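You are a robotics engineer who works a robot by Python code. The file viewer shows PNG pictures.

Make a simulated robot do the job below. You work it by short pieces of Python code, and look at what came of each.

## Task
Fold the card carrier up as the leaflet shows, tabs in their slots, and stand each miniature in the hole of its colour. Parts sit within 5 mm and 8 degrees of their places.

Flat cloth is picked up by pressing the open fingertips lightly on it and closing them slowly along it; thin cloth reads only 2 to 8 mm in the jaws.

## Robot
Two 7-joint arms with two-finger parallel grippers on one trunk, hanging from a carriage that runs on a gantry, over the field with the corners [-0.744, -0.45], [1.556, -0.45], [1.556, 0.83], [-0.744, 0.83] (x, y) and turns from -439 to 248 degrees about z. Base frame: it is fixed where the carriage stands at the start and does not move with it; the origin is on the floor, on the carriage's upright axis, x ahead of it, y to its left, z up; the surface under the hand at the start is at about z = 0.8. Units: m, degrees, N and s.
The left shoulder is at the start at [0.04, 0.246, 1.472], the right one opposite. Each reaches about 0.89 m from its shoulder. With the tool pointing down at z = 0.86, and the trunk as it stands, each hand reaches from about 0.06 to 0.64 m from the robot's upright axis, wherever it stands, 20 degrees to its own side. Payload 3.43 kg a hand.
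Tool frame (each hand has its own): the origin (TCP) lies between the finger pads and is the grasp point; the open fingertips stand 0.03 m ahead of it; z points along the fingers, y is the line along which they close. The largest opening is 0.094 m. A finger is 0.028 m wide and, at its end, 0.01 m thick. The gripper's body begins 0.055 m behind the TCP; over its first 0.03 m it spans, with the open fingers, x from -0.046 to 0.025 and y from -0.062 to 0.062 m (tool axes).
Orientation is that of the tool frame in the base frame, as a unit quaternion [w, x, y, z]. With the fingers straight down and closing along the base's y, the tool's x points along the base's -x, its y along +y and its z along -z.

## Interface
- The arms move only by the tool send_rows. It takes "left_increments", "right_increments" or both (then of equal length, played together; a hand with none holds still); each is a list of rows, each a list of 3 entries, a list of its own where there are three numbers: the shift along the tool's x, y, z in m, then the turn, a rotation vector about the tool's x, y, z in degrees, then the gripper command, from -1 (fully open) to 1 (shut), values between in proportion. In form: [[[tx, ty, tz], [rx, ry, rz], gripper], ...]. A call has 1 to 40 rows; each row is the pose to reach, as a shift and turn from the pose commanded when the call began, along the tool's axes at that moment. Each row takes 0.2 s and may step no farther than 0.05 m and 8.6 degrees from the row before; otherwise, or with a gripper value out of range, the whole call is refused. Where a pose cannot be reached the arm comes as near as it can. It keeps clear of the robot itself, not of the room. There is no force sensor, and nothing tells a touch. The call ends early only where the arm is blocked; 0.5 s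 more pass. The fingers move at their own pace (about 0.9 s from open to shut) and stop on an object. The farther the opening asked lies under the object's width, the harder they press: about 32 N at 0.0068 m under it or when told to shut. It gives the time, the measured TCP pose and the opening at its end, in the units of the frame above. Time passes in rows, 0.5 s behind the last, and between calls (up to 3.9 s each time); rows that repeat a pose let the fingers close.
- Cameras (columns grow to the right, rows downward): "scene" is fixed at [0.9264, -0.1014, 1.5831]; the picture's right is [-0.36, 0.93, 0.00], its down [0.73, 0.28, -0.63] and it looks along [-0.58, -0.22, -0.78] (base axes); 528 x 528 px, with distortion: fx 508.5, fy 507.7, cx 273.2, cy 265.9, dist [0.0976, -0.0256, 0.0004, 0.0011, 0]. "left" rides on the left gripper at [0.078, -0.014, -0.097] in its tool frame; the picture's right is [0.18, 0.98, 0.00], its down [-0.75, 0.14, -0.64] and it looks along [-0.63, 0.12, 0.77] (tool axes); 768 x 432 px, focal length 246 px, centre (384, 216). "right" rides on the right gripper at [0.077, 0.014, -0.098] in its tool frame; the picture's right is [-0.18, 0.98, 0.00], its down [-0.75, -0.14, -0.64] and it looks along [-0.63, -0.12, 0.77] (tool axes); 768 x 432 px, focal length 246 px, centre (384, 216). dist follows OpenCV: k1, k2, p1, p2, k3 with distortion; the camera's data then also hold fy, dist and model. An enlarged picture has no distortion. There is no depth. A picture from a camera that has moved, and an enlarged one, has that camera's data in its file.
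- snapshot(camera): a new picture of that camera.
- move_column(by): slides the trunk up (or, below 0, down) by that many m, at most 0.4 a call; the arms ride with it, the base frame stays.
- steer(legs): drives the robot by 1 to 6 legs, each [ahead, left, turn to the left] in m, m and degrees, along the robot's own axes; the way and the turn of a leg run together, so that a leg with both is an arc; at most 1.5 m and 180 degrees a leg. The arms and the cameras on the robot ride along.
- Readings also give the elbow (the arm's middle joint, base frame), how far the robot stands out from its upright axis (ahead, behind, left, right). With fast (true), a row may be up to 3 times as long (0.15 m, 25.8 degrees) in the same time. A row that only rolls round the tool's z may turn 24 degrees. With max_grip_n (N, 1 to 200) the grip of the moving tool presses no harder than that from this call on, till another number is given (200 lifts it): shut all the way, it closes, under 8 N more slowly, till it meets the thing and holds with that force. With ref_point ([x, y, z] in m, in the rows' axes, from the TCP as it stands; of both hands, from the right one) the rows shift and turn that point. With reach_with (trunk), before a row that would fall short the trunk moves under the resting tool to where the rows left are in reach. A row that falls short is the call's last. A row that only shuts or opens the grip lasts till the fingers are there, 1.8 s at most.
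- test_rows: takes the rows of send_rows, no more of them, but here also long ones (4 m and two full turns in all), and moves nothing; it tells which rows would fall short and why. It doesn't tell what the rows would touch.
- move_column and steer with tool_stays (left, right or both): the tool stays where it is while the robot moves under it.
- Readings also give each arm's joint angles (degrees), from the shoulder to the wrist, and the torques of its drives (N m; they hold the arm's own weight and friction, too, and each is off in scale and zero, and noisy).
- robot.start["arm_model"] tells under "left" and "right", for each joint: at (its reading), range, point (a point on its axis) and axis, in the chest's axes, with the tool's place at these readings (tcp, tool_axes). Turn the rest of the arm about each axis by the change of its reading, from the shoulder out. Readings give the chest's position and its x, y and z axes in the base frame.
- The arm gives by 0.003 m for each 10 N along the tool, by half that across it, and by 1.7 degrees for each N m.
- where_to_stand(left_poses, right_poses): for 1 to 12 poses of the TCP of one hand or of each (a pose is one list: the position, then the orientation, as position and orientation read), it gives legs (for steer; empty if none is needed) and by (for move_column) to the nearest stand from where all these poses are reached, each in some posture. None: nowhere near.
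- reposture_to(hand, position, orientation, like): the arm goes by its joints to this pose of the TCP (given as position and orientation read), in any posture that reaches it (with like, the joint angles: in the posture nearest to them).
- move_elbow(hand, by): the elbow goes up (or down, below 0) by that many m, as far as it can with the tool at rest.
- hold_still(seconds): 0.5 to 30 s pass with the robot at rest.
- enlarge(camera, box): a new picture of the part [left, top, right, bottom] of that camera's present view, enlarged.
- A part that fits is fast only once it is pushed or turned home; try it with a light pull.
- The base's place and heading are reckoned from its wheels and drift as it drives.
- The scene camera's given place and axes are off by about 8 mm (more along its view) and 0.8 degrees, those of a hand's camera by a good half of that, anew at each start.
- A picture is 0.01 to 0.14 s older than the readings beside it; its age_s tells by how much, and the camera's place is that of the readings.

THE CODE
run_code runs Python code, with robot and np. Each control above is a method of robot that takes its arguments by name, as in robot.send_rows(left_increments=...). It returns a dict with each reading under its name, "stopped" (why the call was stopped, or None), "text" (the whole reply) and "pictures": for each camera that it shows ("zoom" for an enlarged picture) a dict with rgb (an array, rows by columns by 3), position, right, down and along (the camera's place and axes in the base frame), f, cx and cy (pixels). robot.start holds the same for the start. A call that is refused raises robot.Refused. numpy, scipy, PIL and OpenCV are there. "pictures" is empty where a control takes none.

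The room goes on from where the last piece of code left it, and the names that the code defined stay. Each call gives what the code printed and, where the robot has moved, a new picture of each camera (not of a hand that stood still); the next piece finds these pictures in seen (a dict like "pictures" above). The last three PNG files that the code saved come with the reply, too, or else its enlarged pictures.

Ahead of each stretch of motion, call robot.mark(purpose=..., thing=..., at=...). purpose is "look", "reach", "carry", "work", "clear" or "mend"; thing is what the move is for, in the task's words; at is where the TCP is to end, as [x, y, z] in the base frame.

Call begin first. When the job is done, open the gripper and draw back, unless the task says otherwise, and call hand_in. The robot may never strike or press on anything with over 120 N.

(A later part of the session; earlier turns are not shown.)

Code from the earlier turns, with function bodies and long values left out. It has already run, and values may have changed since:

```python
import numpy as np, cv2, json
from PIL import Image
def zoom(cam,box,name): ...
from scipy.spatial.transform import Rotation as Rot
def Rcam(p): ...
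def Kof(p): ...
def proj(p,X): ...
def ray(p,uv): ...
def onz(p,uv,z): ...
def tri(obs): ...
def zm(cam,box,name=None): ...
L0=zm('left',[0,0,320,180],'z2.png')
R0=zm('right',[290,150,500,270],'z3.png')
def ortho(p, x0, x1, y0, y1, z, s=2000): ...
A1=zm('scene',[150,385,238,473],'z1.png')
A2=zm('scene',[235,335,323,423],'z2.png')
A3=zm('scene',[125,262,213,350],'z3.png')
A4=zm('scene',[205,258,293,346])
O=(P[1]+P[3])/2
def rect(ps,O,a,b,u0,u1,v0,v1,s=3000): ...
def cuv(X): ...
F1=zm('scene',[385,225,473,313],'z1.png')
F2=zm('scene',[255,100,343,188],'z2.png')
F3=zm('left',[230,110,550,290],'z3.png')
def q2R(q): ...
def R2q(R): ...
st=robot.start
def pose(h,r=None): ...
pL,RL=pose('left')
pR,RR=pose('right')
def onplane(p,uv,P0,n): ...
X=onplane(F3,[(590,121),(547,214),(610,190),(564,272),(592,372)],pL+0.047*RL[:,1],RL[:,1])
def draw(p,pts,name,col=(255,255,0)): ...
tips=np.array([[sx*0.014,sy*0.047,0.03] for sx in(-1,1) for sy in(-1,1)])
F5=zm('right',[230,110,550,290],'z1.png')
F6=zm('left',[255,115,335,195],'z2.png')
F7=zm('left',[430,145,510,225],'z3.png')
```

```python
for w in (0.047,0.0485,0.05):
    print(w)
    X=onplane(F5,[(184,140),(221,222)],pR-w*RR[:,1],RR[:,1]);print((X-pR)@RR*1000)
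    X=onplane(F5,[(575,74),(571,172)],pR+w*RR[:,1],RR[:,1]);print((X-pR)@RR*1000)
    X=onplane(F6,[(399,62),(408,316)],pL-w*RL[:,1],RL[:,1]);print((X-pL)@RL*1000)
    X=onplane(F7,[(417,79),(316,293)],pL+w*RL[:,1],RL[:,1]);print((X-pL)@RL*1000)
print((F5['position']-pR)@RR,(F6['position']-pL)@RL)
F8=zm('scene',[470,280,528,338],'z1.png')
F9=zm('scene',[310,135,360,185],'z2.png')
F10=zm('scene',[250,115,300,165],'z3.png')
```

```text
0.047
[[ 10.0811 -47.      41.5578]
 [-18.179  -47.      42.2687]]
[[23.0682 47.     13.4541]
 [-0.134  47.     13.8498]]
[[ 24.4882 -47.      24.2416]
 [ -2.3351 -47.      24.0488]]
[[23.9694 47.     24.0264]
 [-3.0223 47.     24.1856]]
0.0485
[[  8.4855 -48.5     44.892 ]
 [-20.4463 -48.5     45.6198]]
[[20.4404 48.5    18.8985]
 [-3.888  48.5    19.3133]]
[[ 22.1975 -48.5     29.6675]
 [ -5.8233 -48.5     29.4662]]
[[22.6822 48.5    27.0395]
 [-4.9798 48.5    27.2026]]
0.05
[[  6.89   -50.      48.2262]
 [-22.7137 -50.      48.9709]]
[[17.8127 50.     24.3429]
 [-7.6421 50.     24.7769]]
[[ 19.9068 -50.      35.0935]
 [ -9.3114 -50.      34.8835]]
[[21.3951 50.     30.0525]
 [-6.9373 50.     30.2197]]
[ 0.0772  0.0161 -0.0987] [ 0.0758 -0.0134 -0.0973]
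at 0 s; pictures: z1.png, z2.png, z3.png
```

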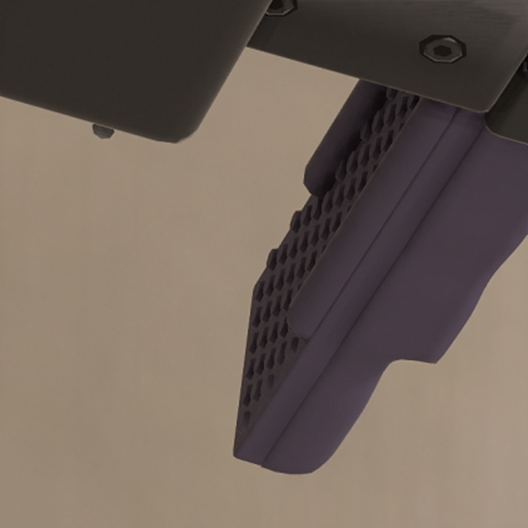

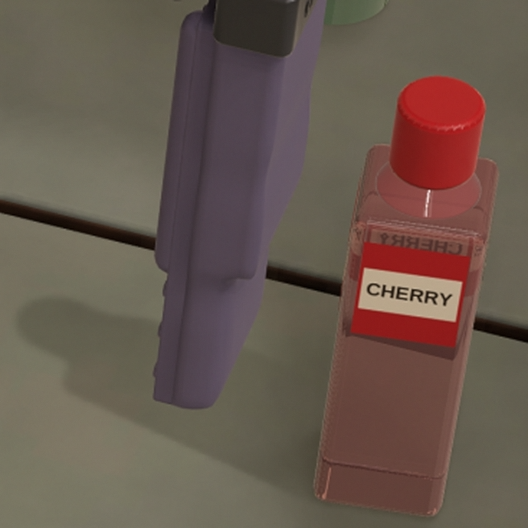

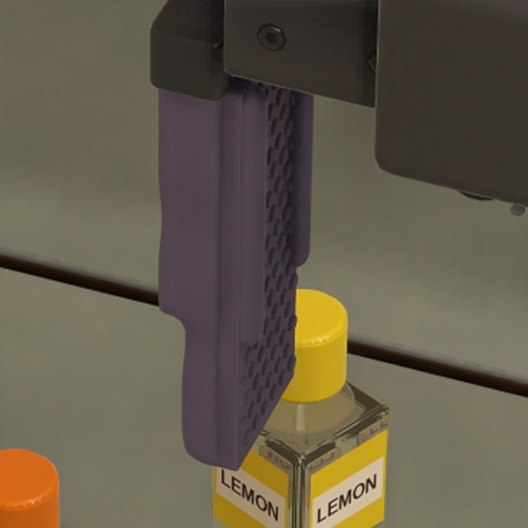

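```python
from scipy.optimize import least_squares
# commanded tool poses (kept exactly from now on)
CH0=np.array([0,0,1.472])
cmd={h:(np.array(st['arm_model'][h]['tcp'])+CH0, np.array([[-1,0,0],[0,1,0],[0,0,-1.]])) for h in('left','right')}
# nominal mounts
def mount_from(p,P,R): return (p['position']-P)@R, Rcam(p)@R
MNT={}
for h,pp in(('left',[0.0775,-0.014,-0.0975]),('right',[0.0775,0.014,-0.0975])):
    MNT[h]=(np.array(pp),mount_from(st['pictures'][h],*cmd[h])[1])
    print(h,mount_from(st['pictures'][h],*cmd[h]))
CAL={'scene':np.zeros(6),'left':np.zeros(6),'right':np.zeros(6)}
def corr(p,cam,c=None):
    # corrected copy of a picture's camera: c = shift (camera axes, m), turn (camera axes, rad)
    c=CAL[cam] if c is None else c
    R=Rcam(p); R2=Rot.from_rotvec(c[3:]).as_matrix().T@R
    q=dict(p);q['position']=p['position']+c[:3]@R;q['right'],q['down'],q['along']=R2
    return q
def pj(p,X):
    Y=(np.atleast_2d(X)-p['position'])@np.array([p['right'],p['down'],p['along']]).T
    return np.c_[p['f']*Y[:,0]/Y[:,2]+p['cx'],p['f']*Y[:,1]/Y[:,2]+p['cy']]
def cardpt(cp,uv):
    x,y,yaw,z,s=cp; uv=np.atleast_2d(uv)*s/1000
    return np.c_[x+np.cos(yaw)*uv[:,0]-np.sin(yaw)*uv[:,1],y+np.sin(yaw)*uv[:,0]+np.cos(yaw)*uv[:,1],np.full(len(uv),z)]
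cobs=[('scene',A1,[(46,310),(270,413),(268,75),(376,43),(403,143),(293,177)],[(130,-168.5),(173.5,-120),(85,-100),(85,-70),(115,-70),(115,-100)]),
('scene',A2,[(490,348),(175,446),(250,375),(352,344),(357,358),(254,390),(341,98),(356,95),(391,182),(376,186)],[(140.5,90.5),(140.5,0),(127.75,25.3),(127.75,54.7),(132.25,54.7),(132.25,25.3),(55.3,77.75),(55.3,82.25),(84.7,82.25),(84.7,77.75)]),
('scene',A3,[(44,253),(177,107),(390,55),(274,234),(370,210),(390,286),(294,311),(307,364),(405,338),(427,418),(328,445)],[(-130,-168.5),(-173.5,-120),(-173.5,-50),(-115,-100),(-115,-70),(-85,-70),(-85,-100),(-65,-100),(-65,-70),(-35,-70),(-35,-100)]),
('scene',A4,[(357,50),(87,117)],[(-140.5,90.5),(-140.5,0)]),
('left',L0,[(697,162),(591,239),(577.5,319),(513,362),(416,342),(443,212),(485,256),(457,277),(415,236),(272,33),(329,93),(301,123),(242,66)],[(140.5,90.5),(140.5,0),(173.5,-50),(173.5,-120),(130,-168.5),(85,-70),(115,-70),(115,-100),(85,-100),(-15,-70),(15,-70),(15,-100),(-15,-100)]),
('right',R0,[(314,35),(191,172),(615.5,289),(420,143.5),(156,282),(203,309),(173,338),(126,313),(235,326),(278,351),(247,377),(204,354)],[(-140.5,90.5),(-140.5,0),(70,80),(-70,80),(-115,-70),(-85,-70),(-85,-100),(-115,-100),(-65,-70),(-35,-70),(-35,-100),(-65,-100)])]
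# fingertip corners: (camera, picture, hand, tool pose, half opening, pixel, sign x, sign y)
fobs=[('left',F6,cmd['left'],0.047,(399,62),1,-1),('left',F6,cmd['left'],0.047,(408,316),-1,-1),('left',F7,cmd['left'],0.047,(417,79),1,1),('left',F7,cmd['left'],0.047,(316,293),-1,1),
('right',F5,cmd['right'],0.047,(184,140),1,-1),('right',F5,cmd['right'],0.047,(221,222),-1,-1),('right',F5,cmd['right'],0.047,(575,74),1,1),('right',F5,cmd['right'],0.047,(571,172),-1,1),
('scene',F1,cmd['left'],0.047,(153,477),-1,-1),('scene',F8,cmd['left'],0.047,(234,456),-1,1),('scene',F10,cmd['right'],0.047,(238,469),-1,-1),('scene',F10,cmd['right'],0.047,(294,372),1,-1),('scene',F9,cmd['right'],0.047,(154,400),-1,1)]
def unpack(x): return {'scene':x[0:6],'left':x[6:12],'right':x[12:18]},x[18:23],x[23:27]
def res(x,verbose=False):
    C,cp,fg=unpack(x);r=[]
    for cam,p,px,uv in cobs:
        q=corr(p,cam,C[cam]);X=cardpt(cp,np.array(uv,float));d=np.linalg.norm(X-q['position'],axis=1)[:,None]
        e=(pj(q,X)-np.array(px))*d/q['f']/0.0005;r+=list(e.ravel())
        if verbose: print(cam,np.abs(e).max()*0.5)
    for cam,p,(P,R),w,px,sx,sy in fobs:
        q=corr(p,cam,C[cam]);X=P+R@np.array([sx*fg[0]+fg[3],sy*(w+fg[1]),fg[2]]);d=np.linalg.norm(X-q['position'])
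        e=(pj(q,X)[0]-px)*d/q['f']/(0.0008 if cam=='scene' else 0.0004);r+=list(e)
        if verbose: print(cam,'tip',e)
    r+=list(C['scene']/[.008,.008,.014,.014,.014,.014])
    for h in('left','right'): r+=list(C[h]/[.005,.005,.007,.008,.008,.008])
    r+=[(fg[0]-0.0138)/0.001,(fg[1]-0.001)/0.002,(fg[2]-0.03)/0.001,fg[3]/0.003,(cp[4]-1)/0.03]
    return np.array(r)
x0=np.r_[np.zeros(18),O[0],O[1],np.radians(39.6),0.803,1,0.0138,0.001,0.03,0]
sol=least_squares(res,x0,x_scale=0.001)
C,cp,fg=unpack(sol.x);res(sol.x,True)
sd=np.sqrt(np.diag(np.linalg.inv(sol.jac.T@sol.jac)))
print(C,cp,np.degrees(cp[2]),fg,sd,sol.cost)
```

```text
left (array([ 0.0768, -0.0139, -0.0972]), array([[ 0.1844,  0.9829, -0.0007],
       [-0.7531,  0.1408, -0.6426],
       [-0.6315,  0.119 ,  0.7662]]))
right (array([ 0.077 ,  0.0147, -0.0979]), array([[-0.1854,  0.9827,  0.0008],
       [-0.7537, -0.1417, -0.6418],
       [-0.6305, -0.1196,  0.7669]]))
scene 0.38741100386607613
scene 0.4032166865456486
scene 0.44624752995393197
scene 0.6423363183998699
left 0.8878005499596182
right 0.6153503308661336
left tip [0.1523 0.3353]
left tip [-0.0483 -0.647 ]
left tip [-0.4452  0.3645]
left tip [-0.2146 -0.1436]
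right tip [ 0.2682 -0.5229]
right tip [0.1939 1.4589]
right tip [-0.0467 -0.6797]
right tip [ 0.007  -0.3693]
scene tip [-0.0018 -0.1555]
scene tip [1.1217 0.033 ]
scene tip [-0.55    0.0221]
scene tip [-0.3547  0.3045]
scene tip [-0.1458 -0.6374]
{'scene': array([ 0.0037,  0.0096, -0.0066,  0.0088,  0.01  , -0.0025]), 'left': array([-0.0004,  0.0042,  0.0079,  0.0026, -0.0032, -0.0076]), 'right': array([-0.0034,  0.0009, -0.0043, -0.0033, -0.0004, -0.0044])} [ 0.512  -0.3101  0.6855  0.8031  1.    ] 39.273982898541696 [0.0135 0.0008 0.03   0.0026] [0.002  0.0023 0.0023 0.0019 0.002  0.0017 0.0006 0.0019 0.0018 0.002  0.0021 0.0013 0.0006 0.0019 0.0018 0.0031 0.0023 0.002  0.0024 0.0007 0.0016
 0.0015 0.0024 0.0002 0.0003 0.001  0.0023] 27.44827678034104
at 0 s; pictures: none, as the robot has not moved
```

```python
CAL.update(C); CP=cp.copy()
def sc(p): return corr(p,'scene')
B1=zm('scene',[285,212,340,267],'z1.png')
B2=zm('scene',[232,135,302,205],'z2.png')
B3=zm('scene',[335,182,395,242],'z3.png')
s0=sc(st['pictures']['scene'])
print('leaflet',onz(s0,[(199,204),(84,362)],0.8))
r0=corr(st['pictures']['right'],'right')
print(tri([(s0,(199,204)),(r0,(209,107))]))
print('edge',onz(s0,[(405,177),(293,527)],0.8))
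print('green cap',tri([(s0,(311,227)),(r0,(431,147))]))
print('orange cap',tri([(s0,(251.5,162)),(r0,(200,29))]))
```

```text
leaflet [[ 0.2308 -0.5279  0.8   ]
 [ 0.6484 -0.5377  0.8   ]]
(array([ 0.233 , -0.5265,  0.8024]), [np.float64(9.442492046735577e-05), np.float64(9.442492046717219e-05)])
edge [[-0.0211 -0.1251  0.8   ]
 [ 0.7606 -0.1236  0.8   ]]
green cap (array([ 0.2957, -0.2555,  0.8947]), [np.float64(0.000695463549218834), np.float64(0.0006954635492188974)])
orange cap (array([ 0.164 , -0.4286,  0.8956]), [np.float64(0.00017911259482262468), np.float64(0.0001791125948227139)])
at 0 s; pictures: z1.png, z2.png, z3.png
```

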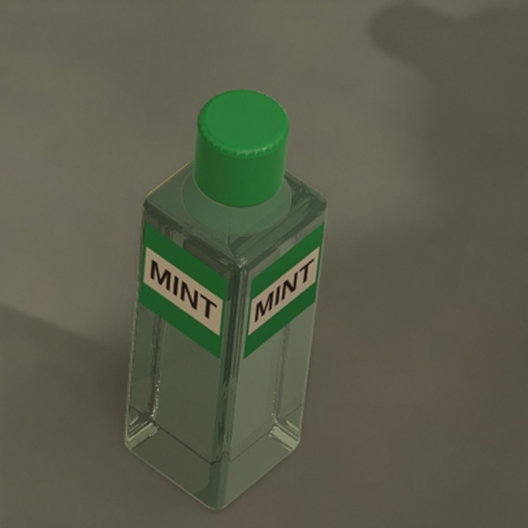

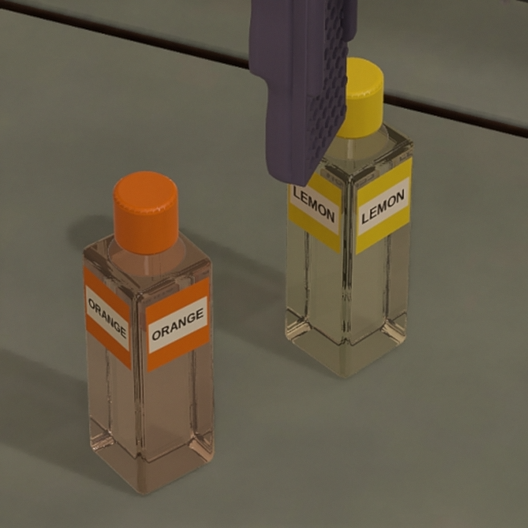

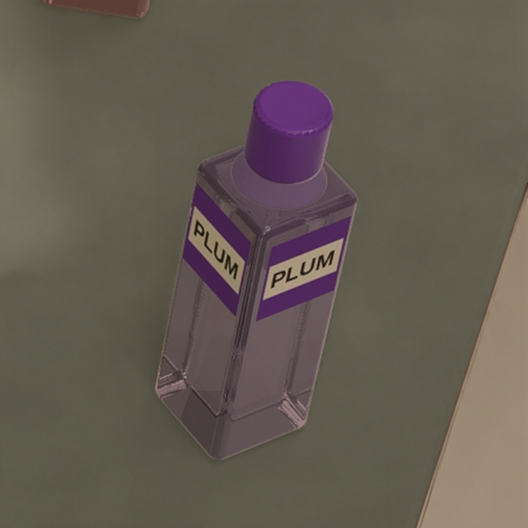

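```python
def boxedges(lo,hi):
    c=np.array([[x,y,z] for x in(lo[0],hi[0]) for y in(lo[1],hi[1]) for z in(lo[2],hi[2])])
    return [(c[i],c[j]) for i in range(8) for j in range(i+1,8) if bin(i^j).count('1')==1]
def drawlines(p,segs,name=None,col=(255,255,0),im=None):
    im=p['rgb'].copy() if im is None else im
    for A_,B_ in segs:
        uv=pj(p,np.array([A_,B_]))
        if np.abs(uv).max()>1e5: continue
        cv2.line(im,tuple(np.round(uv[0]*16).astype(int)),tuple(np.round(uv[1]*16).astype(int)),col,1,cv2.LINE_AA,4)
    if name: Image.fromarray(im).save(name)
    return im
H1=zm('scene',[230,10,400,180]);H2=zm('scene',[340,130,528,340])
for H,h,n in((H1,'right','z1.png'),(H2,'left','z2.png')):
    P,R=cmd[h]
    segs=boxedges([-.046,-.062,-.085],[.025,.062,-.055])+boxedges([.06,-.02,-.13],[.095,.02,-.09])+boxedges([-.04,-.04,-.19],[.04,.04,-.135])
    drawlines(sc(H),[(P+R@a_,P+R@b_) for a_,b_ in segs],n)
Image.fromarray(H2['rgb']).save('z3.png')
```

```text
at 0 s; pictures: z1.png, z2.png, z3.png
```

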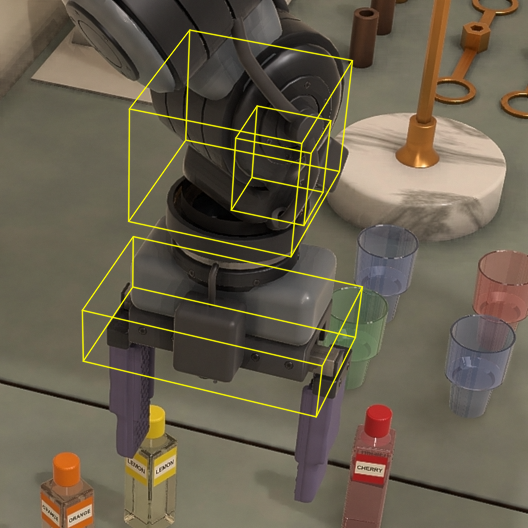

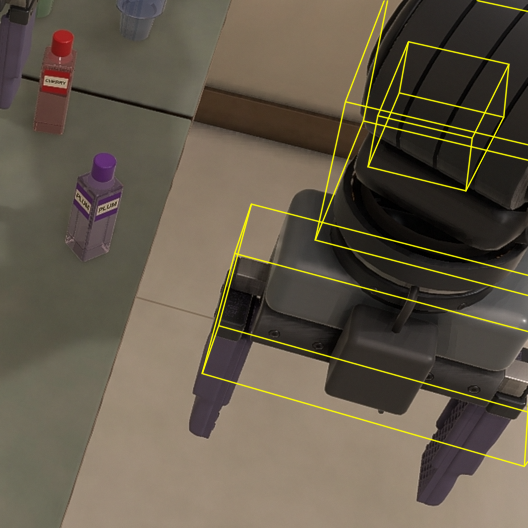

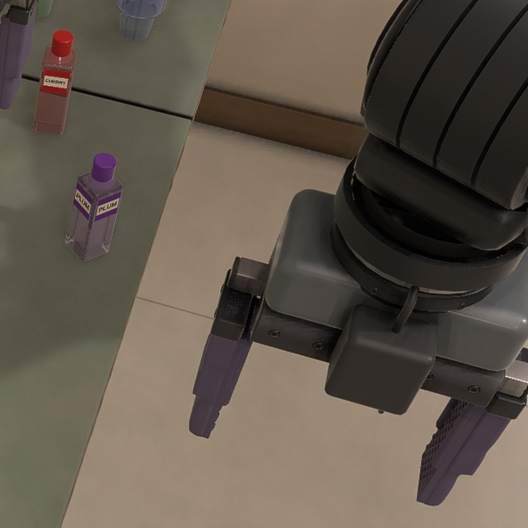

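```python
AM=st['arm_model']
def rv(axis,deg): return Rot.from_rotvec(np.array(axis,float)/np.linalg.norm(axis)*np.radians(deg)).as_matrix()
def rod(k,t):
    K=np.array([[0,-k[2],k[1]],[k[2],0,-k[0]],[-k[1],k[0],0]]);return np.eye(3)+np.sin(t)*K+(1-np.cos(t))*K@K
ARM={h:dict(at=np.radians(AM[h]['at']),rng=np.radians(AM[h]['range']),pt=np.array(AM[h]['point']),ax=np.array(AM[h]['axis'])/np.linalg.norm(AM[h]['axis'],axis=1,keepdims=True),tcp=np.array(AM[h]['tcp']),R=np.array(AM[h]['tool_axes']).T) for h in('left','right')}
def fk(h,q):
    A=ARM[h];R=np.eye(3);t=np.zeros(3);pts=[];axs=[]
    for i in range(7):
        p=R@A['pt'][i]+t;k=R@A['ax'][i];pts.append(p);axs.append(k)
        Q=rod(k,q[i]-A['at'][i]);R=Q@R;t=Q@(t-p)+p
    return R@A['tcp']+t,R@A['R'],np.array(pts),np.array(axs)
def logR(R):
    c=np.clip((np.trace(R)-1)/2,-1,1);th=np.arccos(c)
    w=np.array([R[2,1]-R[1,2],R[0,2]-R[2,0],R[1,0]-R[0,1]])
    if th<1e-6: return w/2
    if th>3.1: return Rot.from_matrix(R).as_rotvec()
    return w*th/(2*np.sin(th))
def ik(h,P,R,q0,it=25):
    A=ARM[h];q=q0.copy();lo,hi=A['rng'].T;mid=(lo+hi)/2;half=(hi-lo)/2
    for k in range(it):
        p,r,pts,axs=fk(h,q)
        e=np.r_[P-p,0.2*logR(R@r.T)]
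        J=np.r_[np.cross(axs,p-pts).T,0.2*axs.T]
        Ji=J.T@np.linalg.inv(J@J.T+1e-4*np.eye(6))
        s=(q-mid)/half;g=-0.3*s**5*(k<it-4)
        dq=Ji@e+(np.eye(7)-Ji@J)@g
        m=np.abs(dq).max()
        if m>0.4: dq*=0.4/m
        q=np.clip(q+dq,lo,hi)
    p,r,pts,axs=fk(h,q)
    err=np.linalg.norm(np.r_[P-p,0.2*logR(R@r.T)])
    return q,err,np.degrees(np.minimum(q-lo,hi-q)),pts
for h in('left','right'):
    p,r,pts,axs=fk(h,np.zeros(7));print(h,p,'\n',r,'\n',pts,'\n',axs)
# card frame: u along the card, v towards the floor's free edge, z up from the table; metres
def CF(cp=None):
    cp=CP if cp is None else cp
    return np.array([cp[0],cp[1],cp[3]-0.003]),rv([0,0,1],np.degrees(cp[2]))
def W(p,R=None):
    o,Rc=CF()
    return o+Rc@np.array(p,float) if R is None else (o+Rc@np.array(p,float),Rc@R)
def toC(p,R=None):
    o,Rc=CF()
    return (np.array(p)-o)@Rc if R is None else ((np.array(p)-o)@Rc,Rc.T@R)
U_,V_,Z_=np.eye(3)
Rdown=np.array([[0,1,0],[1,0,0],[0,0,-1.]]).T   # tool x=+v, y=+u, z down
def about(p,R,c,axis,deg):
    Q=rv(axis,deg);return c+Q@(p-c),Q@R
def tipto(pt,R,off): return np.array(pt,float)-R@np.array(off,float)
def lean(deg): return rv(U_,-deg)@Rdown    # hand leans towards +v
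print(lean(45))
def plan_poses():
    Ls=[];Rs=[]
    R=lean(-45);p=tipto([.075,-.09,0],R,[-.014,0,.03])
    Ls.append([about(p,R,np.array([0,0,.003]),-U_,t) for t in(0,30,60,90,112)])
    R=rv(V_,45)@rv(Z_,-90)@Rdown;p=np.array([.11,0,.16])
    Ls.append([about(p,R,np.array([0,0,.126]),-U_,t) for t in(0,35,70,108)])
    p=np.array([.175,0,.10])
    Ls.append([about(p,R,np.array([.13,0,0]),Z_,t) for t in(0,55,110)])
    R=lean(-45);p=tipto([.025,.008,.085],R,[.014,0,.03])
    Ls.append([about(p,R,np.array([0,0,.046]),-U_,t) for t in(0,45,90)])
    R=lean(45);p=tipto([-.04,.045,.003],R,[.014,0,.03]);Rs.append([(p,R)])
    R=rv(V_,-40)@rv(Z_,90)@Rdown;p=np.array([-.175,0,.10])
    Rs.append([about(p,R,np.array([-.13,0,0]),-Z_,t) for t in(0,55,110)])
    return Ls,Rs
print(toC([0.2957,-0.2555,0.8947]),toC([0.164,-0.4286,0.8956]),toC([0.2308,-0.5279,0.8]),toC([0.6484,-0.5377,0.8]))
```

```text
left [ 0.04    0.2461 -0.8899] 
 [[-1.      0.0001 -0.0001]
 [ 0.0001  1.     -0.    ]
 [ 0.0001 -0.     -1.    ]] 
 [[ 0.04    0.1732  0.    ]
 [ 0.04    0.2462  0.    ]
 [ 0.04    0.2462 -0.1016]
 [ 0.0713  0.2462 -0.3388]
 [ 0.04    0.2462 -0.6217]
 [ 0.04    0.2461 -0.6999]
 [ 0.04    0.2461 -0.7549]] 
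 [[ 0.     -1.      0.    ]
 [ 1.      0.     -0.0001]
 [ 0.0001  0.      1.    ]
 [-0.0001 -1.      0.0001]
 [ 1.     -0.0001 -0.0001]
 [-0.0001 -1.      0.    ]
 [ 0.0001  0.      1.    ]]
right [ 0.04   -0.2463 -0.8899] 
 [[-1.      0.0001 -0.0001]
 [ 0.0001  1.     -0.    ]
 [ 0.0001 -0.     -1.    ]] 
 [[ 0.04   -0.1732  0.    ]
 [ 0.04   -0.2462  0.    ]
 [ 0.04   -0.2462 -0.1016]
 [ 0.0713 -0.2462 -0.3388]
 [ 0.04   -0.2462 -0.6217]
 [ 0.04   -0.2462 -0.6999]
 [ 0.04   -0.2463 -0.7549]] 
 [[ 0.     -1.      0.    ]
 [-1.      0.      0.    ]
 [-0.     -0.     -1.    ]
 [-0.0001 -1.      0.    ]
 [-1.      0.0001  0.0001]
 [-0.0001 -1.     -0.    ]
 [-0.0001 -0.     -1.    ]]
[[ 0.      1.      0.    ]
 [ 0.7071  0.     -0.7071]
 [-0.7071  0.     -0.7071]]
[-0.1328  0.1792  0.0946] [-0.3444  0.1285  0.0955] [-0.3555  0.0094 -0.0001] [-0.0384 -0.2626 -0.0001]
at 0 s; pictures: none, as the robot has not moved
```

```python
import itertools,time
Ls,Rs=plan_poses()
QS={'left':np.radians([20,30,-20,70,0,-60,0]),'right':np.radians([20,30,-20,70,0,-60,0])}
def evalstand(x,y,hd,zc,verbose=False,Ls=None,Rs=None):
    Rb=rv(Z_,hd);c=np.array([x,y,zc]);worst=999;out=[]
    for h,seqs in(('left',Ls),('right',Rs)):
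        q=QS[h].copy()
        for s in seqs:
            ms=[]
            for p,R in s:
                P,Rw=W(p,R)
                q,err,m,pts=ik(h,Rb.T@(P-c),Rb.T@Rw,q,18)
                mm=m.min() if err<0.002 else -err*1000
                ms.append(mm)
                if verbose: print(h,np.round(np.degrees(q)),round(err,4),round(mm),'elbow',toC(c+Rb@pts[3]).round(2),'wrist',toC(c+Rb@pts[4]).round(2))
            out.append(round(min(ms)))
    return min(out),out
t0=time.time();rs=[]
for u0,v0,dh,zc in itertools.product((-0.1,0,0.1),(0.15,0.25,0.35),(-20,0,20,40),(1.4,1.47,1.55)):
    P=W([u0,v0,0]);hd=np.degrees(CP[2])-90+dh
    rs.append((evalstand(P[0],P[1],hd,zc,False,Ls,Rs),u0,v0,dh,zc))
    if time.time()-t0>100: break
rs.sort(key=lambda r:-r[0][0])
print(len(rs),time.time()-t0)
for r in rs[:20]: print(r)
```

```text
108 27.72774338722229
((10, [10, 27, 21, 10, 24, 19]), 0, 0.15, 0, 1.55)
((8, [9, 26, 19, 8, 26, 32]), 0, 0.25, -20, 1.55)
((6, [18, 17, 15, 6, 9, 19]), -0.1, 0.25, -20, 1.55)
((4, [16, 7, 4, 9, 13, 23]), -0.1, 0.15, -20, 1.55)
((4, [4, 17, 17, 10, 30, 28]), 0, 0.15, -20, 1.55)
((2, [18, 19, 25, 7, 2, 15]), -0.1, 0.15, 0, 1.55)
((-18, [3, 18, 11, -18, 24, 18]), -0.1, 0.15, -20, 1.47)
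((-28, [9, 27, 19, -28, 26, 18]), 0, 0.25, 0, 1.47)
((-29, [6, 22, 16, -29, 22, 16]), 0, 0.15, 0, 1.47)
((-29, [3, 27, 22, -29, 13, 12]), 0, 0.15, 20, 1.47)
((-30, [-30, 22, 11, 3, 36, 31]), 0.1, 0.25, -20, 1.55)
((-32, [17, 29, 17, -32, 29, 24]), 0, 0.35, -20, 1.47)
((-33, [4, 19, 12, -33, 35, 21]), 0, 0.15, -20, 1.47)
((-35, [5, 23, 15, -35, 34, 23]), 0, 0.25, -20, 1.47)
((-37, [3, 24, 15, -37, 16, 13]), -0.1, 0.15, 0, 1.47)
((-38, [-38, 25, 31, 7, 8, 16]), -0.1, 0.25, 0, 1.55)
((-39, [-39, 32, 30, -22, 11, 11]), -0.1, 0.25, 20, 1.47)
((-39, [-29, -39, 15, -29, 36, 20]), 0.1, 0.25, 0, 1.47)
((-40, [3, 22, 15, -40, 20, 18]), -0.1, 0.25, -20, 1.47)
((-40, [11, 29, 17, -40, 15, 16]), -0.1, 0.35, -20, 1.47)
at 0 s; pictures: none, as the robot has not moved
```

```python
t0=time.time();rs=[]
for u0,v0,dh,zc in itertools.product((-0.1,-0.05,0,0.05),(0.1,0.17,0.24,0.31),(-30,-15,0,15),(1.55,1.585,1.62)):
    P=W([u0,v0,0]);hd=np.degrees(CP[2])-90+dh
    rs.append((evalstand(P[0],P[1],hd,zc,False,Ls,Rs),u0,v0,dh,zc))
    if time.time()-t0>100: break
rs.sort(key=lambda r:-r[0][0])
print(len(rs),time.time()-t0)
for r in rs[:15]: print(r)
_,u0,v0,dh,zc=rs[0];P=W([u0,v0,0]);hd=np.degrees(CP[2])-90+dh
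print(P,hd)
evalstand(P[0],P[1],hd,zc,True,Ls,Rs)
```

```text
192 47.08052039146423
((10, [11, 22, 20, 10, 22, 17]), 0, 0.1, 0, 1.55)
((10, [11, 22, 18, 10, 28, 26]), 0, 0.17, -15, 1.55)
((9, [15, 19, 21, 9, 12, 16]), -0.05, 0.1, 0, 1.55)
((8, [17, 18, 20, 8, 21, 23]), -0.05, 0.17, -15, 1.55)
((8, [14, 25, 23, 8, 17, 18]), -0.05, 0.17, 0, 1.55)
((8, [9, 20, 17, 8, 26, 31]), 0, 0.24, -30, 1.55)
((7, [18, 13, 12, 7, 10, 21]), -0.1, 0.17, -15, 1.55)
((7, [14, 16, 10, 7, 20, 27]), -0.05, 0.24, -30, 1.55)
((7, [16, 23, 22, 7, 19, 25]), -0.05, 0.24, -15, 1.55)
((6, [13, 10, 6, 6, 10, 20]), -0.1, 0.24, -30, 1.55)
((6, [20, 19, 22, 6, 9, 19]), -0.1, 0.24, -15, 1.55)
((6, [8, 21, 17, 6, 13, 22]), -0.05, 0.31, -30, 1.55)
((6, [7, 25, 19, 6, 28, 18]), 0.05, 0.1, 0, 1.55)
((5, [9, 10, 5, 11, 21, 21]), -0.05, 0.1, -15, 1.55)
((4, [18, 20, 26, 6, 4, 15]), -0.1, 0.17, 0, 1.55)
[ 0.4487 -0.2327  0.8001] -50.726017101458304
left [  5. -12. -10.  41.   4. -92.  12.] 0.0 11 elbow [0.17 0.   0.42] wrist [ 0.09 -0.18  0.22]
left [-21.   2. -30.  87.   7. -81.  22.] 0.0 25 elbow [0.24 0.15 0.42] wrist [ 0.1  -0.06  0.29]
left [-19.  23. -69.  98.  46. -56.  29.] 0.0 38 elbow [0.35 0.15 0.44] wrist [0.11 0.09 0.32]
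left [-31.  15. -70.  79.  65.  -9.  25.] 0.0 19 elbow [0.31 0.23 0.46] wrist [0.08 0.22 0.29]
left [-38.  -7. -41.  44.  61.  46.  33.] 0.0 16 elbow [0.18 0.25 0.47] wrist [0.04 0.27 0.23]
left [ -0.  56. -78. 108. -11.  -7.   3.] 0.0 36 elbow [0.51 0.06 0.53] wrist [ 0.31 -0.    0.34]
left [-15.  51. -81. 102.  25.   5. -35.] 0.0 42 elbow [0.49 0.12 0.52] wrist [0.3  0.13 0.31]
left [-23.  36. -77.  76.  45.  37. -53.] 0.0 39 elbow [0.42 0.17 0.48] wrist [0.27 0.21 0.24]
left [-22.  10. -47.  32.  25.  93. -87.] 0.0 22 elbow [0.28 0.16 0.43] wrist [0.24 0.18 0.15]
left [-16.  51. -55.  93. -24.   4.  -8.] 0.0 50 elbow [0.49 0.11 0.52] wrist [ 0.36 -0.    0.29]
left [-35.  39. -60.  92.  32.   2.  14.] 0.0 31 elbow [0.44 0.21 0.51] wrist [0.26 0.19 0.29]
left [-42.   5. -51.  77.  64.  -1.  30.] 0.0 20 elbow [0.25 0.27 0.48] wrist [0.05 0.22 0.29]
left [ -12.  -10.  -30.   68.   36. -105.   -4.] 0.0 10 elbow [0.17 0.1  0.42] wrist [ 0.02 -0.09  0.27]
left [-27.  10. -57.  93.  43. -64.  16.] 0.0 33 elbow [0.28 0.2  0.44] wrist [0.04 0.09 0.32]
left [-31.   3. -68.  61.  64.  -2.  30.] 0.0 20 elbow [0.23 0.22 0.45] wrist [0.03 0.24 0.26]
right [-30.  -1. -61.  50.  59.   6.  34.] 0.0 22 elbow [-0.21  0.22  0.45] wrist [-0.04  0.24  0.23]
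right [  1.  56. -80.  97. -10.  -1.   2.] 0.0 47 elbow [-0.51  0.05  0.53] wrist [-0.35  0.    0.3 ]
right [-24.  44. -76.  95.  40.  -9.  20.] 0.0 42 elbow [-0.46  0.16  0.5 ] wrist [-0.26  0.18  0.3 ]
right [-39.  10. -58.  81.  67. -11.  31.] 0.0 17 elbow [-0.28  0.26  0.48] wrist [-0.06  0.22  0.3 ]
at 0 s; pictures: none, as the robot has not moved
```

```python
print(st['left_position'],st['left_joint angles'],st['left_orientation'],st['chest position'])
def boxpts(lo,hi,d=0.006):
    g=[np.linspace(l,h,max(2,int(np.ceil((h-l)/d))+1)) for l,h in zip(lo,hi)]
    X=np.stack(np.meshgrid(*g,indexing='ij'),-1).reshape(-1,3)
    m=((np.abs(X-lo)<1e-9)|(np.abs(X-hi)<1e-9)).any(1);return X[m]
def handboxes(h,w):
    s=1 if h=='right' else -1;e=max(0.052,w/2+0.016)
    return {'tip+':([-.014,w/2,.004],[.014,w/2+.010,.03]),'tip-':([-.014,-w/2-.010,.004],[.014,-w/2,.03]),
     'fin+':([-.014,w/2,-.055],[.014,w/2+.015,.004]),'fin-':([-.014,-w/2-.015,-.055],[.014,-w/2,.004]),
     'body':([-.025,-e,-.10],[.025,e,-.055]),'motor':([-.046,-.02,-.09],[-.025,.02,-.055]),
     'cam':([.055,s*.014-.023,-.13],[.103,s*.014+.023,-.083]),'neck':([-.036,-.036,-.15],[.036,.036,-.10]),'wrist':([-.045,-.045,-.235],[.045,.045,-.15])}
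_hp={}
def handpts(h,w):
    k=(h,round(w,3))
    if k not in _hp: _hp[k]={n:boxpts(np.array(a_),np.array(b_),0.004 if n[:3] in('tip','fin') else 0.01) for n,(a_,b_) in handboxes(h,w).items()}
    return _hp[k]
def sdbox(X,p,R,lo,hi):
    Y=(X-p)@R;c=(np.array(lo)+hi)/2;e=(np.array(hi)-lo)/2;d=np.abs(Y-c)-e
    return np.linalg.norm(np.maximum(d,0),axis=1)+np.minimum(d.max(1),0)
HZ=0.0015   # hinge height in the card (middle of its thickness), to be checked
def panels(tb=0,tt=0,tf=0,tl=0,tr=0,hz=None):
    # pose (p,R) of each panel: maps flat-card coordinates to the card frame
    hz=HZ if hz is None else hz
    def comp(T,c,axis,deg):
        Q=rv(axis,deg);c=np.array(c,float);return T[0]+T[1]@(c-Q@c),T[1]@Q
    F=(np.zeros(3),np.eye(3));Bk=comp(F,[0,0,hz],-U_,tb);T=comp(Bk,[0,-.045,hz],-U_,tt)
    return {'floor':F,'back':Bk,'top':T,'front':comp(T,[0,-.125,hz],-U_,tf),'endL':comp(T,[.13,0,hz],-V_,tl),'endR':comp(T,[-.13,0,hz],V_,tr)}
PB={'floor':([-.1405,0,0],[.1405,.0905,.003]),'back':([-.13,-.045,0],[.13,0,.003]),'top':([-.13,-.125,0],[.13,-.045,.003]),'front':([-.13,-.1705,0],[.13,-.125,.003]),'endL':([.13,-.122,0],[.176,-.048,.003]),'endR':([-.176,-.122,0],[-.13,-.048,.003])}
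s0=sc(st['pictures']['scene'])
BOT={'green':onz(sc(B1),[(243,123)],0.895)[0],'orange':onz(sc(B2),[(145,193)],0.895)[0],'yellow':onz(sc(B2),[(355,77)],0.895)[0],'purple':onz(sc(B3),[(293,106)],0.895)[0],'red':onz(sc(F9),[(441,106)],0.895)[0]}
print(BOT)
r0=corr(st['pictures']['right'],'right')
# leaflet plane: top corner lies on the same x as the lower corner
Xt=onplane(s0,[(109.5,78)],np.array([0.2308,-0.5279,0.8]),np.array([0.9997,-0.023,0]))[0];print('leaflet top',Xt)
ex=np.array([0.9997,-0.023,0]);ey=Xt-[0.2308,-0.5279,0.8];Ll=np.linalg.norm(ey);ey/=Ll
LEAF=(np.array([0.2308,-0.5279,0.8]),np.c_[ex,ey,np.cross(ex,ey)],[0,0,-0.002],[0.42,Ll,0.002])
def clear(h,p,R,w,ang=None,other=None,bots=None,top=6,skip=()):
    out=[];H=handpts(h,w)
    for n,X in H.items():
        Xc=p+X@R.T;o,Rc=CF();Xw=o+Xc@Rc.T
        out.append((Xc[:,2].min(),n,'table'))
        out.append((sdbox(Xw,*LEAF).min(),n,'leaflet'))
        for b_,c in (BOT if bots is None else bots).items():
            r=np.linalg.norm(Xw[:,:2]-c[:2],axis=1)
            d=np.minimum(np.hypot(np.maximum(r-0.018,0),np.maximum(Xw[:,2]-0.875,0)),np.hypot(np.maximum(r-0.009,0),np.maximum(Xw[:,2]-0.895,0)))
            out.append((d.min(),n,b_))
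        if ang is not None:
            for k,T in panels(*ang).items(): out.append((sdbox(Xc,*T,*PB[k]).min(),n,k))
        if other is not None:
            h2,p2,R2,w2=other
            for k,(lo,hi) in handboxes(h2,w2).items(): out.append((sdbox(Xc,p2,R2,lo,hi).min(),n,h2+'.'+k))
    out=[(round(float(d)*1000,1),n,k) for d,n,k in out if (n[:3],k) not in skip]
    return sorted(out)[:top]
def presspose(u,v,lu,lv,roll,z=0.003):
    ax=np.array([-np.tan(np.radians(lu)),np.tan(np.radians(lv)),1]);ax/=np.linalg.norm(ax)
    k=np.cross(Z_,ax);R=rv(k,np.degrees(np.arccos(ax[2])))@rv(Z_,roll)@Rdown
    cs=np.array([[sx*.013,sy*.008,.03] for sx in(-1,1) for sy in(-1,1)]);low=cs[np.argmin((cs@R.T)[:,2])]
    return tipto([u,v,z],R,low),R
R=lean(-45);p=tipto([.075,-.09,0],R,[-.014,0,.03]);pe,Re=about(p,R,np.array([0,0,HZ]),-U_,112)
print(clear('left',p,R,0.04,(0,)),clear('left',pe,Re,0.02,(112,),skip=[('tip','top')]))
for u,v,lu,lv,roll in[(-.07,.05,25,35,90),(-.07,.05,30,35,110),(-.07,.055,30,30,90),(-.06,.05,35,35,120),(-.07,.05,35,35,-60),(-.07,.05,25,30,0),(-.08,.05,40,35,90)]:
    pr,Rr=presspose(u,v,lu,lv,roll)
    print((u,v,lu,lv,roll),clear('right',pr,Rr,0,(112,),('left',pe,Re,0.02),skip=[('tip','floor'),('tip','table')],top=7))
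```

```text
[0.5428, -0.0149, 1.1195] [31.8, -14.6, -24.5, 76.0, 3.8, -110.7, 24.7] [0.0, 0.0, 1.0, 0.0] [0.0007, -0.0003, 1.4721]
{'green': array([ 0.291 , -0.2576,  0.895 ]), 'orange': array([ 0.1596, -0.4309,  0.895 ]), 'yellow': array([ 0.0899, -0.3946,  0.895 ]), 'purple': array([ 0.1701, -0.1777,  0.895 ]), 'red': array([ 0.0325, -0.2488,  0.895 ])}
leaflet top [ 0.2273 -0.6794  1.0603]
[(-0.4, 'tip+', 'top'), (-0.4, 'tip-', 'top'), (0.0, 'tip+', 'table'), (0.0, 'tip-', 'table'), (15.4, 'fin+', 'top'), (15.4, 'fin-', 'top')] [(15.4, 'fin+', 'top'), (15.4, 'fin-', 'top'), (22.0, 'cam', 'table'), (22.6, 'fin+', 'front'), (22.6, 'fin-', 'front'), (22.6, 'tip+', 'front')]
(-0.07, 0.05, 25, 35, 90) [(2.3, 'body', 'top'), (3.3, 'body', 'front'), (9.5, 'body', 'endR'), (11.4, 'body', 'green'), (15.8, 'fin+', 'floor'), (17.4, 'neck', 'green'), (18.8, 'fin+', 'table')]
(-0.07, 0.05, 30, 35, 110) [(2.0, 'body', 'top'), (5.7, 'body', 'front'), (11.0, 'body', 'green'), (14.6, 'fin+', 'floor'), (17.5, 'neck', 'green'), (17.6, 'fin+', 'table'), (17.7, 'body', 'endR')]
(-0.07, 0.055, 30, 30, 90) [(-1.3, 'body', 'top'), (-1.2, 'body', 'front'), (2.1, 'body', 'endR'), (12.5, 'body', 'green'), (16.6, 'fin+', 'floor'), (18.5, 'neck', 'front'), (19.6, 'fin+', 'table')]
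(-0.06, 0.05, 35, 35, 120) [(3.1, 'body', 'top'), (6.6, 'body', 'front'), (12.1, 'body', 'green'), (13.5, 'fin+', 'floor'), (14.1, 'cam', 'endR'), (14.1, 'neck', 'green'), (14.2, 'wrist', 'green')]
(-0.07, 0.05, 35, 35, -60) [(3.1, 'body', 'top'), (6.4, 'body', 'green'), (6.6, 'body', 'front'), (10.8, 'neck', 'green'), (13.5, 'fin-', 'floor'), (16.0, 'wrist', 'green'), (16.5, 'fin-', 'table')]
(-0.07, 0.05, 25, 30, 0) [(-1.4, 'motor', 'top'), (-1.2, 'motor', 'front'), (2.4, 'motor', 'endR'), (5.9, 'cam', 'green'), (10.3, 'neck', 'front'), (14.6, 'body', 'front'), (14.6, 'body', 'top')]
(-0.08, 0.05, 40, 35, 90) [(-1.2, 'body', 'top'), (0.6, 'body', 'front'), (0.7, 'body', 'endR'), (11.7, 'body', 'green'), (13.7, 'fin+', 'floor'), (14.6, 'cam', 'table'), (16.7, 'fin+', 'table')]
at 0 s; pictures: none, as the robot has not moved
```

```python
R=lean(-45);p=tipto([-.025,-.09,0],R,[-.014,0,.03]);pe,Re=about(p,R,np.array([0,0,HZ]),-U_,112)
print(clear('right',p,R,0.04,(0,),top=10),'\n',clear('right',pe,Re,0.02,(112,),skip=[('tip','top')],top=10))
for u,v,lu,lv,roll in[(.085,.05,-35,48,-30),(.09,.05,-40,50,-40),(.09,.05,-35,48,-90),(.09,.05,-40,45,-40),(.1,.05,-45,45,-45)]:
    pr,Rr=presspose(u,v,lu,lv,roll)
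    print((u,v,lu,lv,roll),clear('left',pr,Rr,0,(112,),('right',pe,Re,0.02),skip=[('tip','floor'),('tip','table'),('fin','floor'),('fin','table')],top=7))
def plan_poses():
    Ls=[];Rs=[]
    Ls.append([presspose(.09,.05,-40,45,-40)])
    R=rv(V_,50)@rv(Z_,-90)@Rdown;p=np.array([.11,0,.16])
    Ls.append([about(p,R,np.array([0,0,.126]),-U_,t) for t in(0,35,70,108)])
    R=rv(V_,45)@rv(Z_,-90)@Rdown;p=np.array([.175,0,.10])
    Ls.append([about(p,R,np.array([.13,0,0]),Z_,t) for t in(0,55,110)])
    R=lean(-45);p=tipto([-.025,-.09,0],R,[-.014,0,.03])
    Rs.append([about(p,R,np.array([0,0,.003]),-U_,t) for t in(0,30,60,90,112)])
    R=rv(V_,-40)@rv(Z_,90)@Rdown;p=np.array([-.175,0,.10])
    Rs.append([about(p,R,np.array([-.13,0,0]),-Z_,t) for t in(0,55,110)])
    R=lean(-45);p=tipto([-.025,.008,.085],R,[.014,0,.03])
    Rs.append([about(p,R,np.array([0,0,.046]),-U_,t) for t in(0,45,90)])
    return Ls,Rs
Ls,Rs=plan_poses()
t0=time.time();rs=[]
for u0,v0,dh,zc in itertools.product((0,0.05,0.1,0.15),(0.12,0.19,0.26,0.33),(-15,0,15,30),(1.5,1.53,1.56)):
    P=W([u0,v0,0]);hd=np.degrees(CP[2])-90+dh
    rs.append((evalstand(P[0],P[1],hd,zc,False,Ls,Rs),u0,v0,dh,zc))
    if time.time()-t0>100: break
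rs.sort(key=lambda r:-r[0][0])
for r in rs[:20]: print(r)
```

```text
[(-0.4, 'tip+', 'top'), (-0.4, 'tip-', 'top'), (0.0, 'tip+', 'table'), (0.0, 'tip-', 'table'), (15.4, 'fin+', 'top'), (15.4, 'fin-', 'top'), (18.4, 'fin+', 'table'), (18.4, 'fin-', 'table'), (22.6, 'fin+', 'front'), (22.6, 'fin-', 'front')] 
 [(15.4, 'fin+', 'top'), (15.4, 'fin-', 'top'), (22.0, 'cam', 'table'), (22.6, 'fin+', 'front'), (22.6, 'fin-', 'front'), (22.6, 'tip+', 'front'), (22.6, 'tip-', 'front'), (30.3, 'tip+', 'back'), (30.3, 'tip-', 'back'), (34.5, 'motor', 'front')]
(0.085, 0.05, -35, 48, -30) [(-0.1, 'cam', 'table'), (22.0, 'tip+', 'back'), (24.5, 'tip+', 'top'), (25.7, 'motor', 'top'), (26.6, 'motor', 'front'), (26.6, 'tip-', 'back'), (27.5, 'body', 'endL')]
(0.09, 0.05, -40, 50, -40) [(-9.0, 'cam', 'table'), (15.0, 'tip+', 'back'), (17.5, 'body', 'endL'), (18.6, 'tip+', 'top'), (20.9, 'tip-', 'back'), (22.1, 'motor', 'endL'), (22.1, 'motor', 'top')]
(0.09, 0.05, -35, 48, -90) [(13.8, 'cam', 'table'), (19.8, 'body', 'table'), (22.9, 'body', 'endL'), (23.0, 'body', 'top'), (23.2, 'body', 'front'), (27.8, 'tip+', 'back'), (28.6, 'tip+', 'top')]
(0.09, 0.05, -40, 45, -40) [(0.3, 'cam', 'table'), (9.4, 'body', 'endL'), (13.1, 'motor', 'endL'), (13.3, 'motor', 'top'), (13.9, 'tip+', 'back'), (17.4, 'motor', 'front'), (18.3, 'tip+', 'top')]
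(0.1, 0.05, -45, 45, -45) [(-5.2, 'cam', 'table'), (6.1, 'body', 'endL'), (12.7, 'motor', 'endL'), (14.0, 'tip+', 'back'), (18.1, 'tip+', 'top'), (19.0, 'fin+', 'top'), (19.5, 'motor', 'top')]
((10, [35, 28, 20, 10, 20, 10]), 0.05, 0.12, 0, 1.56)
((10, [38, 31, 24, 11, 17, 10]), 0.05, 0.19, 15, 1.56)
((9, [33, 25, 11, 14, 20, 9]), 0.1, 0.12, 0, 1.56)
((9, [36, 29, 18, 9, 16, 10]), 0.1, 0.12, 15, 1.56)
((9, [31, 22, 9, 15, 16, 9]), 0.15, 0.12, 15, 1.56)
((8, [34, 27, 16, 18, 18, 8]), 0.1, 0.19, 15, 1.56)
((7, [34, 40, 23, 9, 14, 7]), 0.05, 0.12, 15, 1.53)
((7, [37, 38, 21, 15, 14, 7]), 0.1, 0.12, 15, 1.53)
((6, [28, 33, 18, 6, 17, 6]), 0, 0.12, 0, 1.53)
((6, [39, 25, 28, 6, 13, 6]), 0.05, 0.19, 30, 1.53)
((6, [29, 18, 7, 19, 19, 6]), 0.15, 0.19, 15, 1.56)
((5, [38, 32, 28, 9, 15, 5]), 0, 0.19, 15, 1.53)
((5, [32, 35, 17, 11, 18, 5]), 0.05, 0.12, 0, 1.53)
((5, [36, 27, 22, 11, 13, 5]), 0.1, 0.19, 30, 1.53)
((5, [33, 20, 20, 6, 14, 5]), 0.1, 0.19, 30, 1.56)
((5, [35, 32, 13, 14, 13, 5]), 0.15, 0.12, 15, 1.53)
((4, [36, 21, 25, 9, 14, 4]), 0, 0.26, 30, 1.53)
((4, [36, 39, 19, 8, 20, 4]), 0.05, 0.19, 0, 1.53)
((4, [40, 35, 25, 14, 16, 4]), 0.05, 0.19, 15, 1.53)
((4, [35, 32, 15, 15, 18, 4]), 0.1, 0.12, 0, 1.53)
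at 0 s; pictures: none, as the robot has not moved
```

```python
s0=sc(st['pictures']['scene'])
print('junction',onz(s0,[(167,119),(238,36),(200,80)],0.8))
Wz=zm('scene',[100,0,300,200],'z1.png')
Wr=zm('right',[0,40,200,200],'z2.png')
def leg_to(x0,y0,h0,x1,y1,h1):
    d=rv(Z_,-h0)@np.array([x1-x0,y1-y0,0]);th=np.radians(h1-h0)
    if abs(th)<1e-6: return [d[0],d[1],0]
    Vm=np.array([[np.sin(th),-(1-np.cos(th))],[1-np.cos(th),np.sin(th)]])/th
    a_=np.linalg.solve(Vm,d[:2]);return [float(a_[0]),float(a_[1]),float(h1-h0)]
P=W([.08,.19,0]);hd=np.degrees(CP[2])-75;print(P,hd)
lg=leg_to(0,0,0,P[0],P[1],hd);print(lg)
for s in np.linspace(.1,1,10):
    th=np.radians(lg[2])*s;Vm=np.array([[np.sin(th),-(1-np.cos(th))],[1-np.cos(th),np.sin(th)]])/th
    c=Vm@np.array(lg[:2])*s;Rm=rv(Z_,lg[2]*s)[:2,:2]
    print(c,c+Rm@[0.1245,-0.5467],c+Rm@[0.258,-0.296])
evalstand(P[0],P[1],hd,1.555,True,Ls,Rs)
```

```text
junction [[-0.0196 -0.7393  0.8   ]
 [-0.4755 -0.7375  0.8   ]
 [-0.2138 -0.7399  0.8   ]]
[ 0.4536 -0.1124  0.8001] -35.726017101458304
[0.4738534284352335, 0.032707601408065515, -35.726017101458304]
[0.0475 0.0018] [ 0.1376 -0.5516] [ 0.2865 -0.3097]
[0.0949 0.0006] [ 0.1505 -0.5573] [ 0.3141 -0.3252]
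[ 0.1422 -0.0035] [ 0.1629 -0.5638] [ 0.3407 -0.3423]
[ 0.1892 -0.0106] [ 0.1749 -0.5711] [ 0.3662 -0.3611]
[ 0.2356 -0.0205] [ 0.1864 -0.5791] [ 0.3904 -0.3814]
[ 0.2814 -0.0334] [ 0.1974 -0.5878] [ 0.4133 -0.4032]
[ 0.3262 -0.0491] [ 0.2079 -0.5971] [ 0.4349 -0.4264]
[ 0.3699 -0.0675] [ 0.2177 -0.6072] [ 0.4549 -0.4509]
[ 0.4125 -0.0886] [ 0.2269 -0.6177] [ 0.4734 -0.4765]
[ 0.4536 -0.1124] [ 0.2355 -0.6289] [ 0.4902 -0.5033]
left [-22.  13. -48.  66.  -0.  11. -10.] 0.0 36 elbow [0.36 0.33 0.44] wrist [0.24 0.21 0.21]
left [  6.  29. -60.  90. -46. -11.  -2.] 0.0 38 elbow [0.48 0.2  0.45] wrist [0.32 0.   0.32]
left [ -6.  35. -64.  94. -13.  -1. -40.] 0.0 50 elbow [0.49 0.27 0.46] wrist [0.32 0.12 0.29]
left [ -9.  29. -70.  78.   6.  30. -69.] 0.0 52 elbow [0.45 0.29 0.45] wrist [0.3  0.19 0.23]
left [ -4.   9. -70.  35.  16.  76. -90.] 0.0 32 elbow [0.35 0.23 0.42] wrist [0.27 0.18 0.15]
left [  9.  31. -62.  80. -44.  -6.  -8.] 0.0 40 elbow [0.49 0.19 0.46] wrist [0.37 0.   0.28]
left [-21.  28. -57.  91.  11. -12.   4.] 0.0 45 elbow [0.44 0.34 0.46] wrist [0.27 0.2  0.28]
left [-29.  -3. -57.  70.  58.  -6.  17.] 0.0 20 elbow [0.25 0.35 0.45] wrist [0.05 0.23 0.28]
right [ 11.  -6.   9.  37.   1. -92.  10.] 0.0 17 elbow [-0.09  0.    0.43] wrist [-0.04 -0.18  0.22]
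right [-20.  -3.  -6.  87.   1. -82.  19.] 0.0 20 elbow [-0.15  0.18  0.43] wrist [-0.05 -0.06  0.29]
right [-29.  22. -43. 101.  33. -54.  33.] 0.0 37 elbow [-0.28  0.19  0.46] wrist [-0.06  0.09  0.32]
right [-33.  15. -57.  84.  63. -13.  30.] 0.0 21 elbow [-0.25  0.23  0.46] wrist [-0.03  0.23  0.28]
right [-35.  -7. -36.  50.  64.  36.  39.] 0.0 16 elbow [-0.14  0.27  0.47] wrist [0.   0.28 0.22]
right [-10.  64. -70.  90.  -3.  13.   9.] 0.0 54 elbow [-0.43  0.03  0.58] wrist [-0.33  0.    0.32]
right [-28.  50. -70.  92.  44.  -6.  37.] 0.0 38 elbow [-0.41  0.12  0.54] wrist [-0.26  0.18  0.3 ]
right [-37.  19. -51.  88.  67. -22.  42.] 0.0 17 elbow [-0.28  0.24  0.48] wrist [-0.07  0.22  0.29]
right [ -12.  -11.    6.   76.   -5. -107.   17.] 0.0 8 elbow [-0.1   0.14  0.42] wrist [-0.05 -0.09  0.27]
right [-32.  18. -33. 102.  10. -65.  43.] 0.0 34 elbow [-0.27  0.21  0.46] wrist [-0.07  0.07  0.32]
right [-29.  13. -63.  71.  65. -12.  38.] 0.0 19 elbow [-0.23  0.22  0.45] wrist [-0.03  0.25  0.25]
at 0 s; pictures: z1.png, z2.png
```

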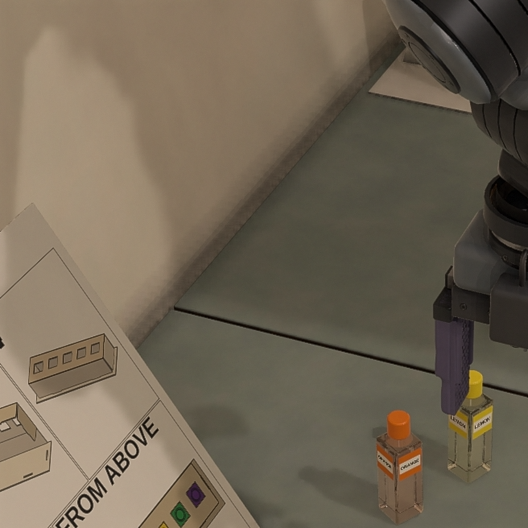

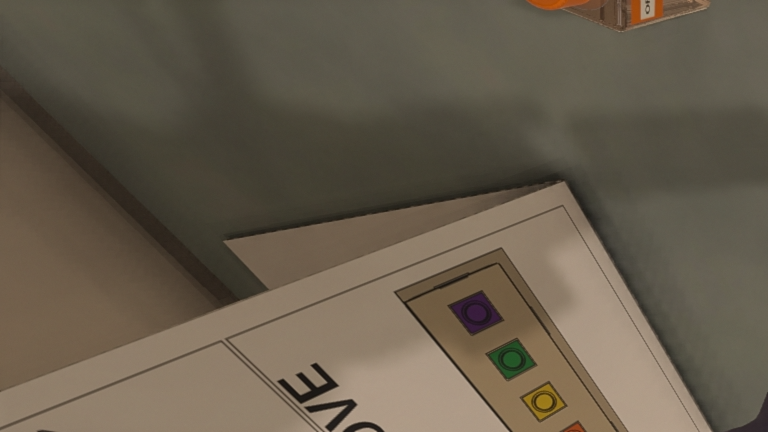

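```python
LOG=[]
def show(r):
    global last
    last=r;LOG.append({k:v for k,v in r.items() if k!='pictures'})
    print('t',r['t'],'stopped',r['stopped'])
    for h in('left','right'):
        if h+'_position' not in r: continue
        P,R=pose(h,r);Pc,Rc=cmd[h]
        print(h,'card',(toC(P)*1000).round(1),'dev mm',((P-Pc)@CF()[1]*1000).round(1),'deg',(np.degrees(logR(R@Rc.T))@CF()[1]).round(1),'w',r[h+'_width'],'q',r[h+'_joint angles'],'tq',r[h+'_joint torques'])
    print('chest',r['chest position'],r['robot x, y, heading'])
P=W([.085,.20,0]);hd=np.degrees(CP[2])-75
lg=leg_to(0,0,0,P[0],P[1],hd)
robot.mark(purpose='reach',thing='card carrier',at=[0.49,-0.49,1.118])
r=robot.move_column(by=0.083);print(r['text'])
r=robot.steer(legs=[lg]);print(r['text'])
print(P,hd)
```

```text
t: 1.6
left_position: [0.5446, -0.0145, 1.2015]
left_orientation: [0.0, 0.0, 1.0, 0.0]
left_width: 0.0942
left_joint angles: [31.9, -14.6, -24.5, 76.2, 3.8, -111.0, 24.7]
left_joint torques: [17.96, -5.92, 0.76, 8.48, -0.15, -0.12, 0.11]
left_elbow: [0.2395, 0.1485, 1.2939]
right_position: [0.257, -0.2946, 1.1194]
right_orientation: [0.0, 0.0, 1.0, 0.0]
right_width: 0.0939
right_joint angles: [25.6, 66.1, -55.1, 131.0, -84.3, -33.9, 145.4]
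right_joint torques: [7.74, 10.43, 6.15, 3.87, -0.27, 0.0, 0.08]
right_elbow: [0.1245, -0.5483, 1.4152]
trunk travel left (down, up): [-0.708, 0.073]
robot x, y, heading: [-0.0011, 0.0005, -0.1]
stands out: [0.595, 0.094, 0.316, 0.623]
chest position: [0.0002, -0.0003, 1.5521]
chest axes: [[1.0, 0.0, 0.0], [0.0, 1.0, 0.0], [0.0, 0.0, 1.0]]
t: 4.5
left_position: [0.8798, -0.4398, 1.2021]
left_orientation: [0.0, 0.312, 0.95, 0.0]
left_width: 0.0942
left_joint angles: [31.9, -14.7, -24.5, 76.2, 3.8, -111.1, 24.7]
left_joint torques: [17.16, -5.72, 0.97, 8.77, -0.12, 0.04, 0.07]
left_elbow: [0.7258, -0.127, 1.2918]
right_position: [0.4841, -0.4967, 1.1197]
right_orientation: [0.0, 0.313, 0.95, -0.002]
right_width: 0.0939
right_joint angles: [25.6, 66.1, -55.1, 131.0, -84.2, -33.9, 145.3]
right_joint torques: [7.27, 9.76, 5.96, 3.5, -0.07, -0.13, -0.01]
right_elbow: [0.2292, -0.6191, 1.4143]
trunk travel left (down, up): [-0.705, 0.076]
robot x, y, heading: [0.4518, -0.1069, -36.4]
stands out: [0.595, 0.094, 0.316, 0.623]
chest position: [0.45, -0.1056, 1.5519]
chest axes: [[0.8051, -0.5931, 0.0], [0.5931, 0.8051, -0.0001], [0.0001, 0.0001, 1.0]]
[ 0.4512 -0.1015  0.8001] -35.726017101458304
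at 5 s; pictures: scene, right, left
```

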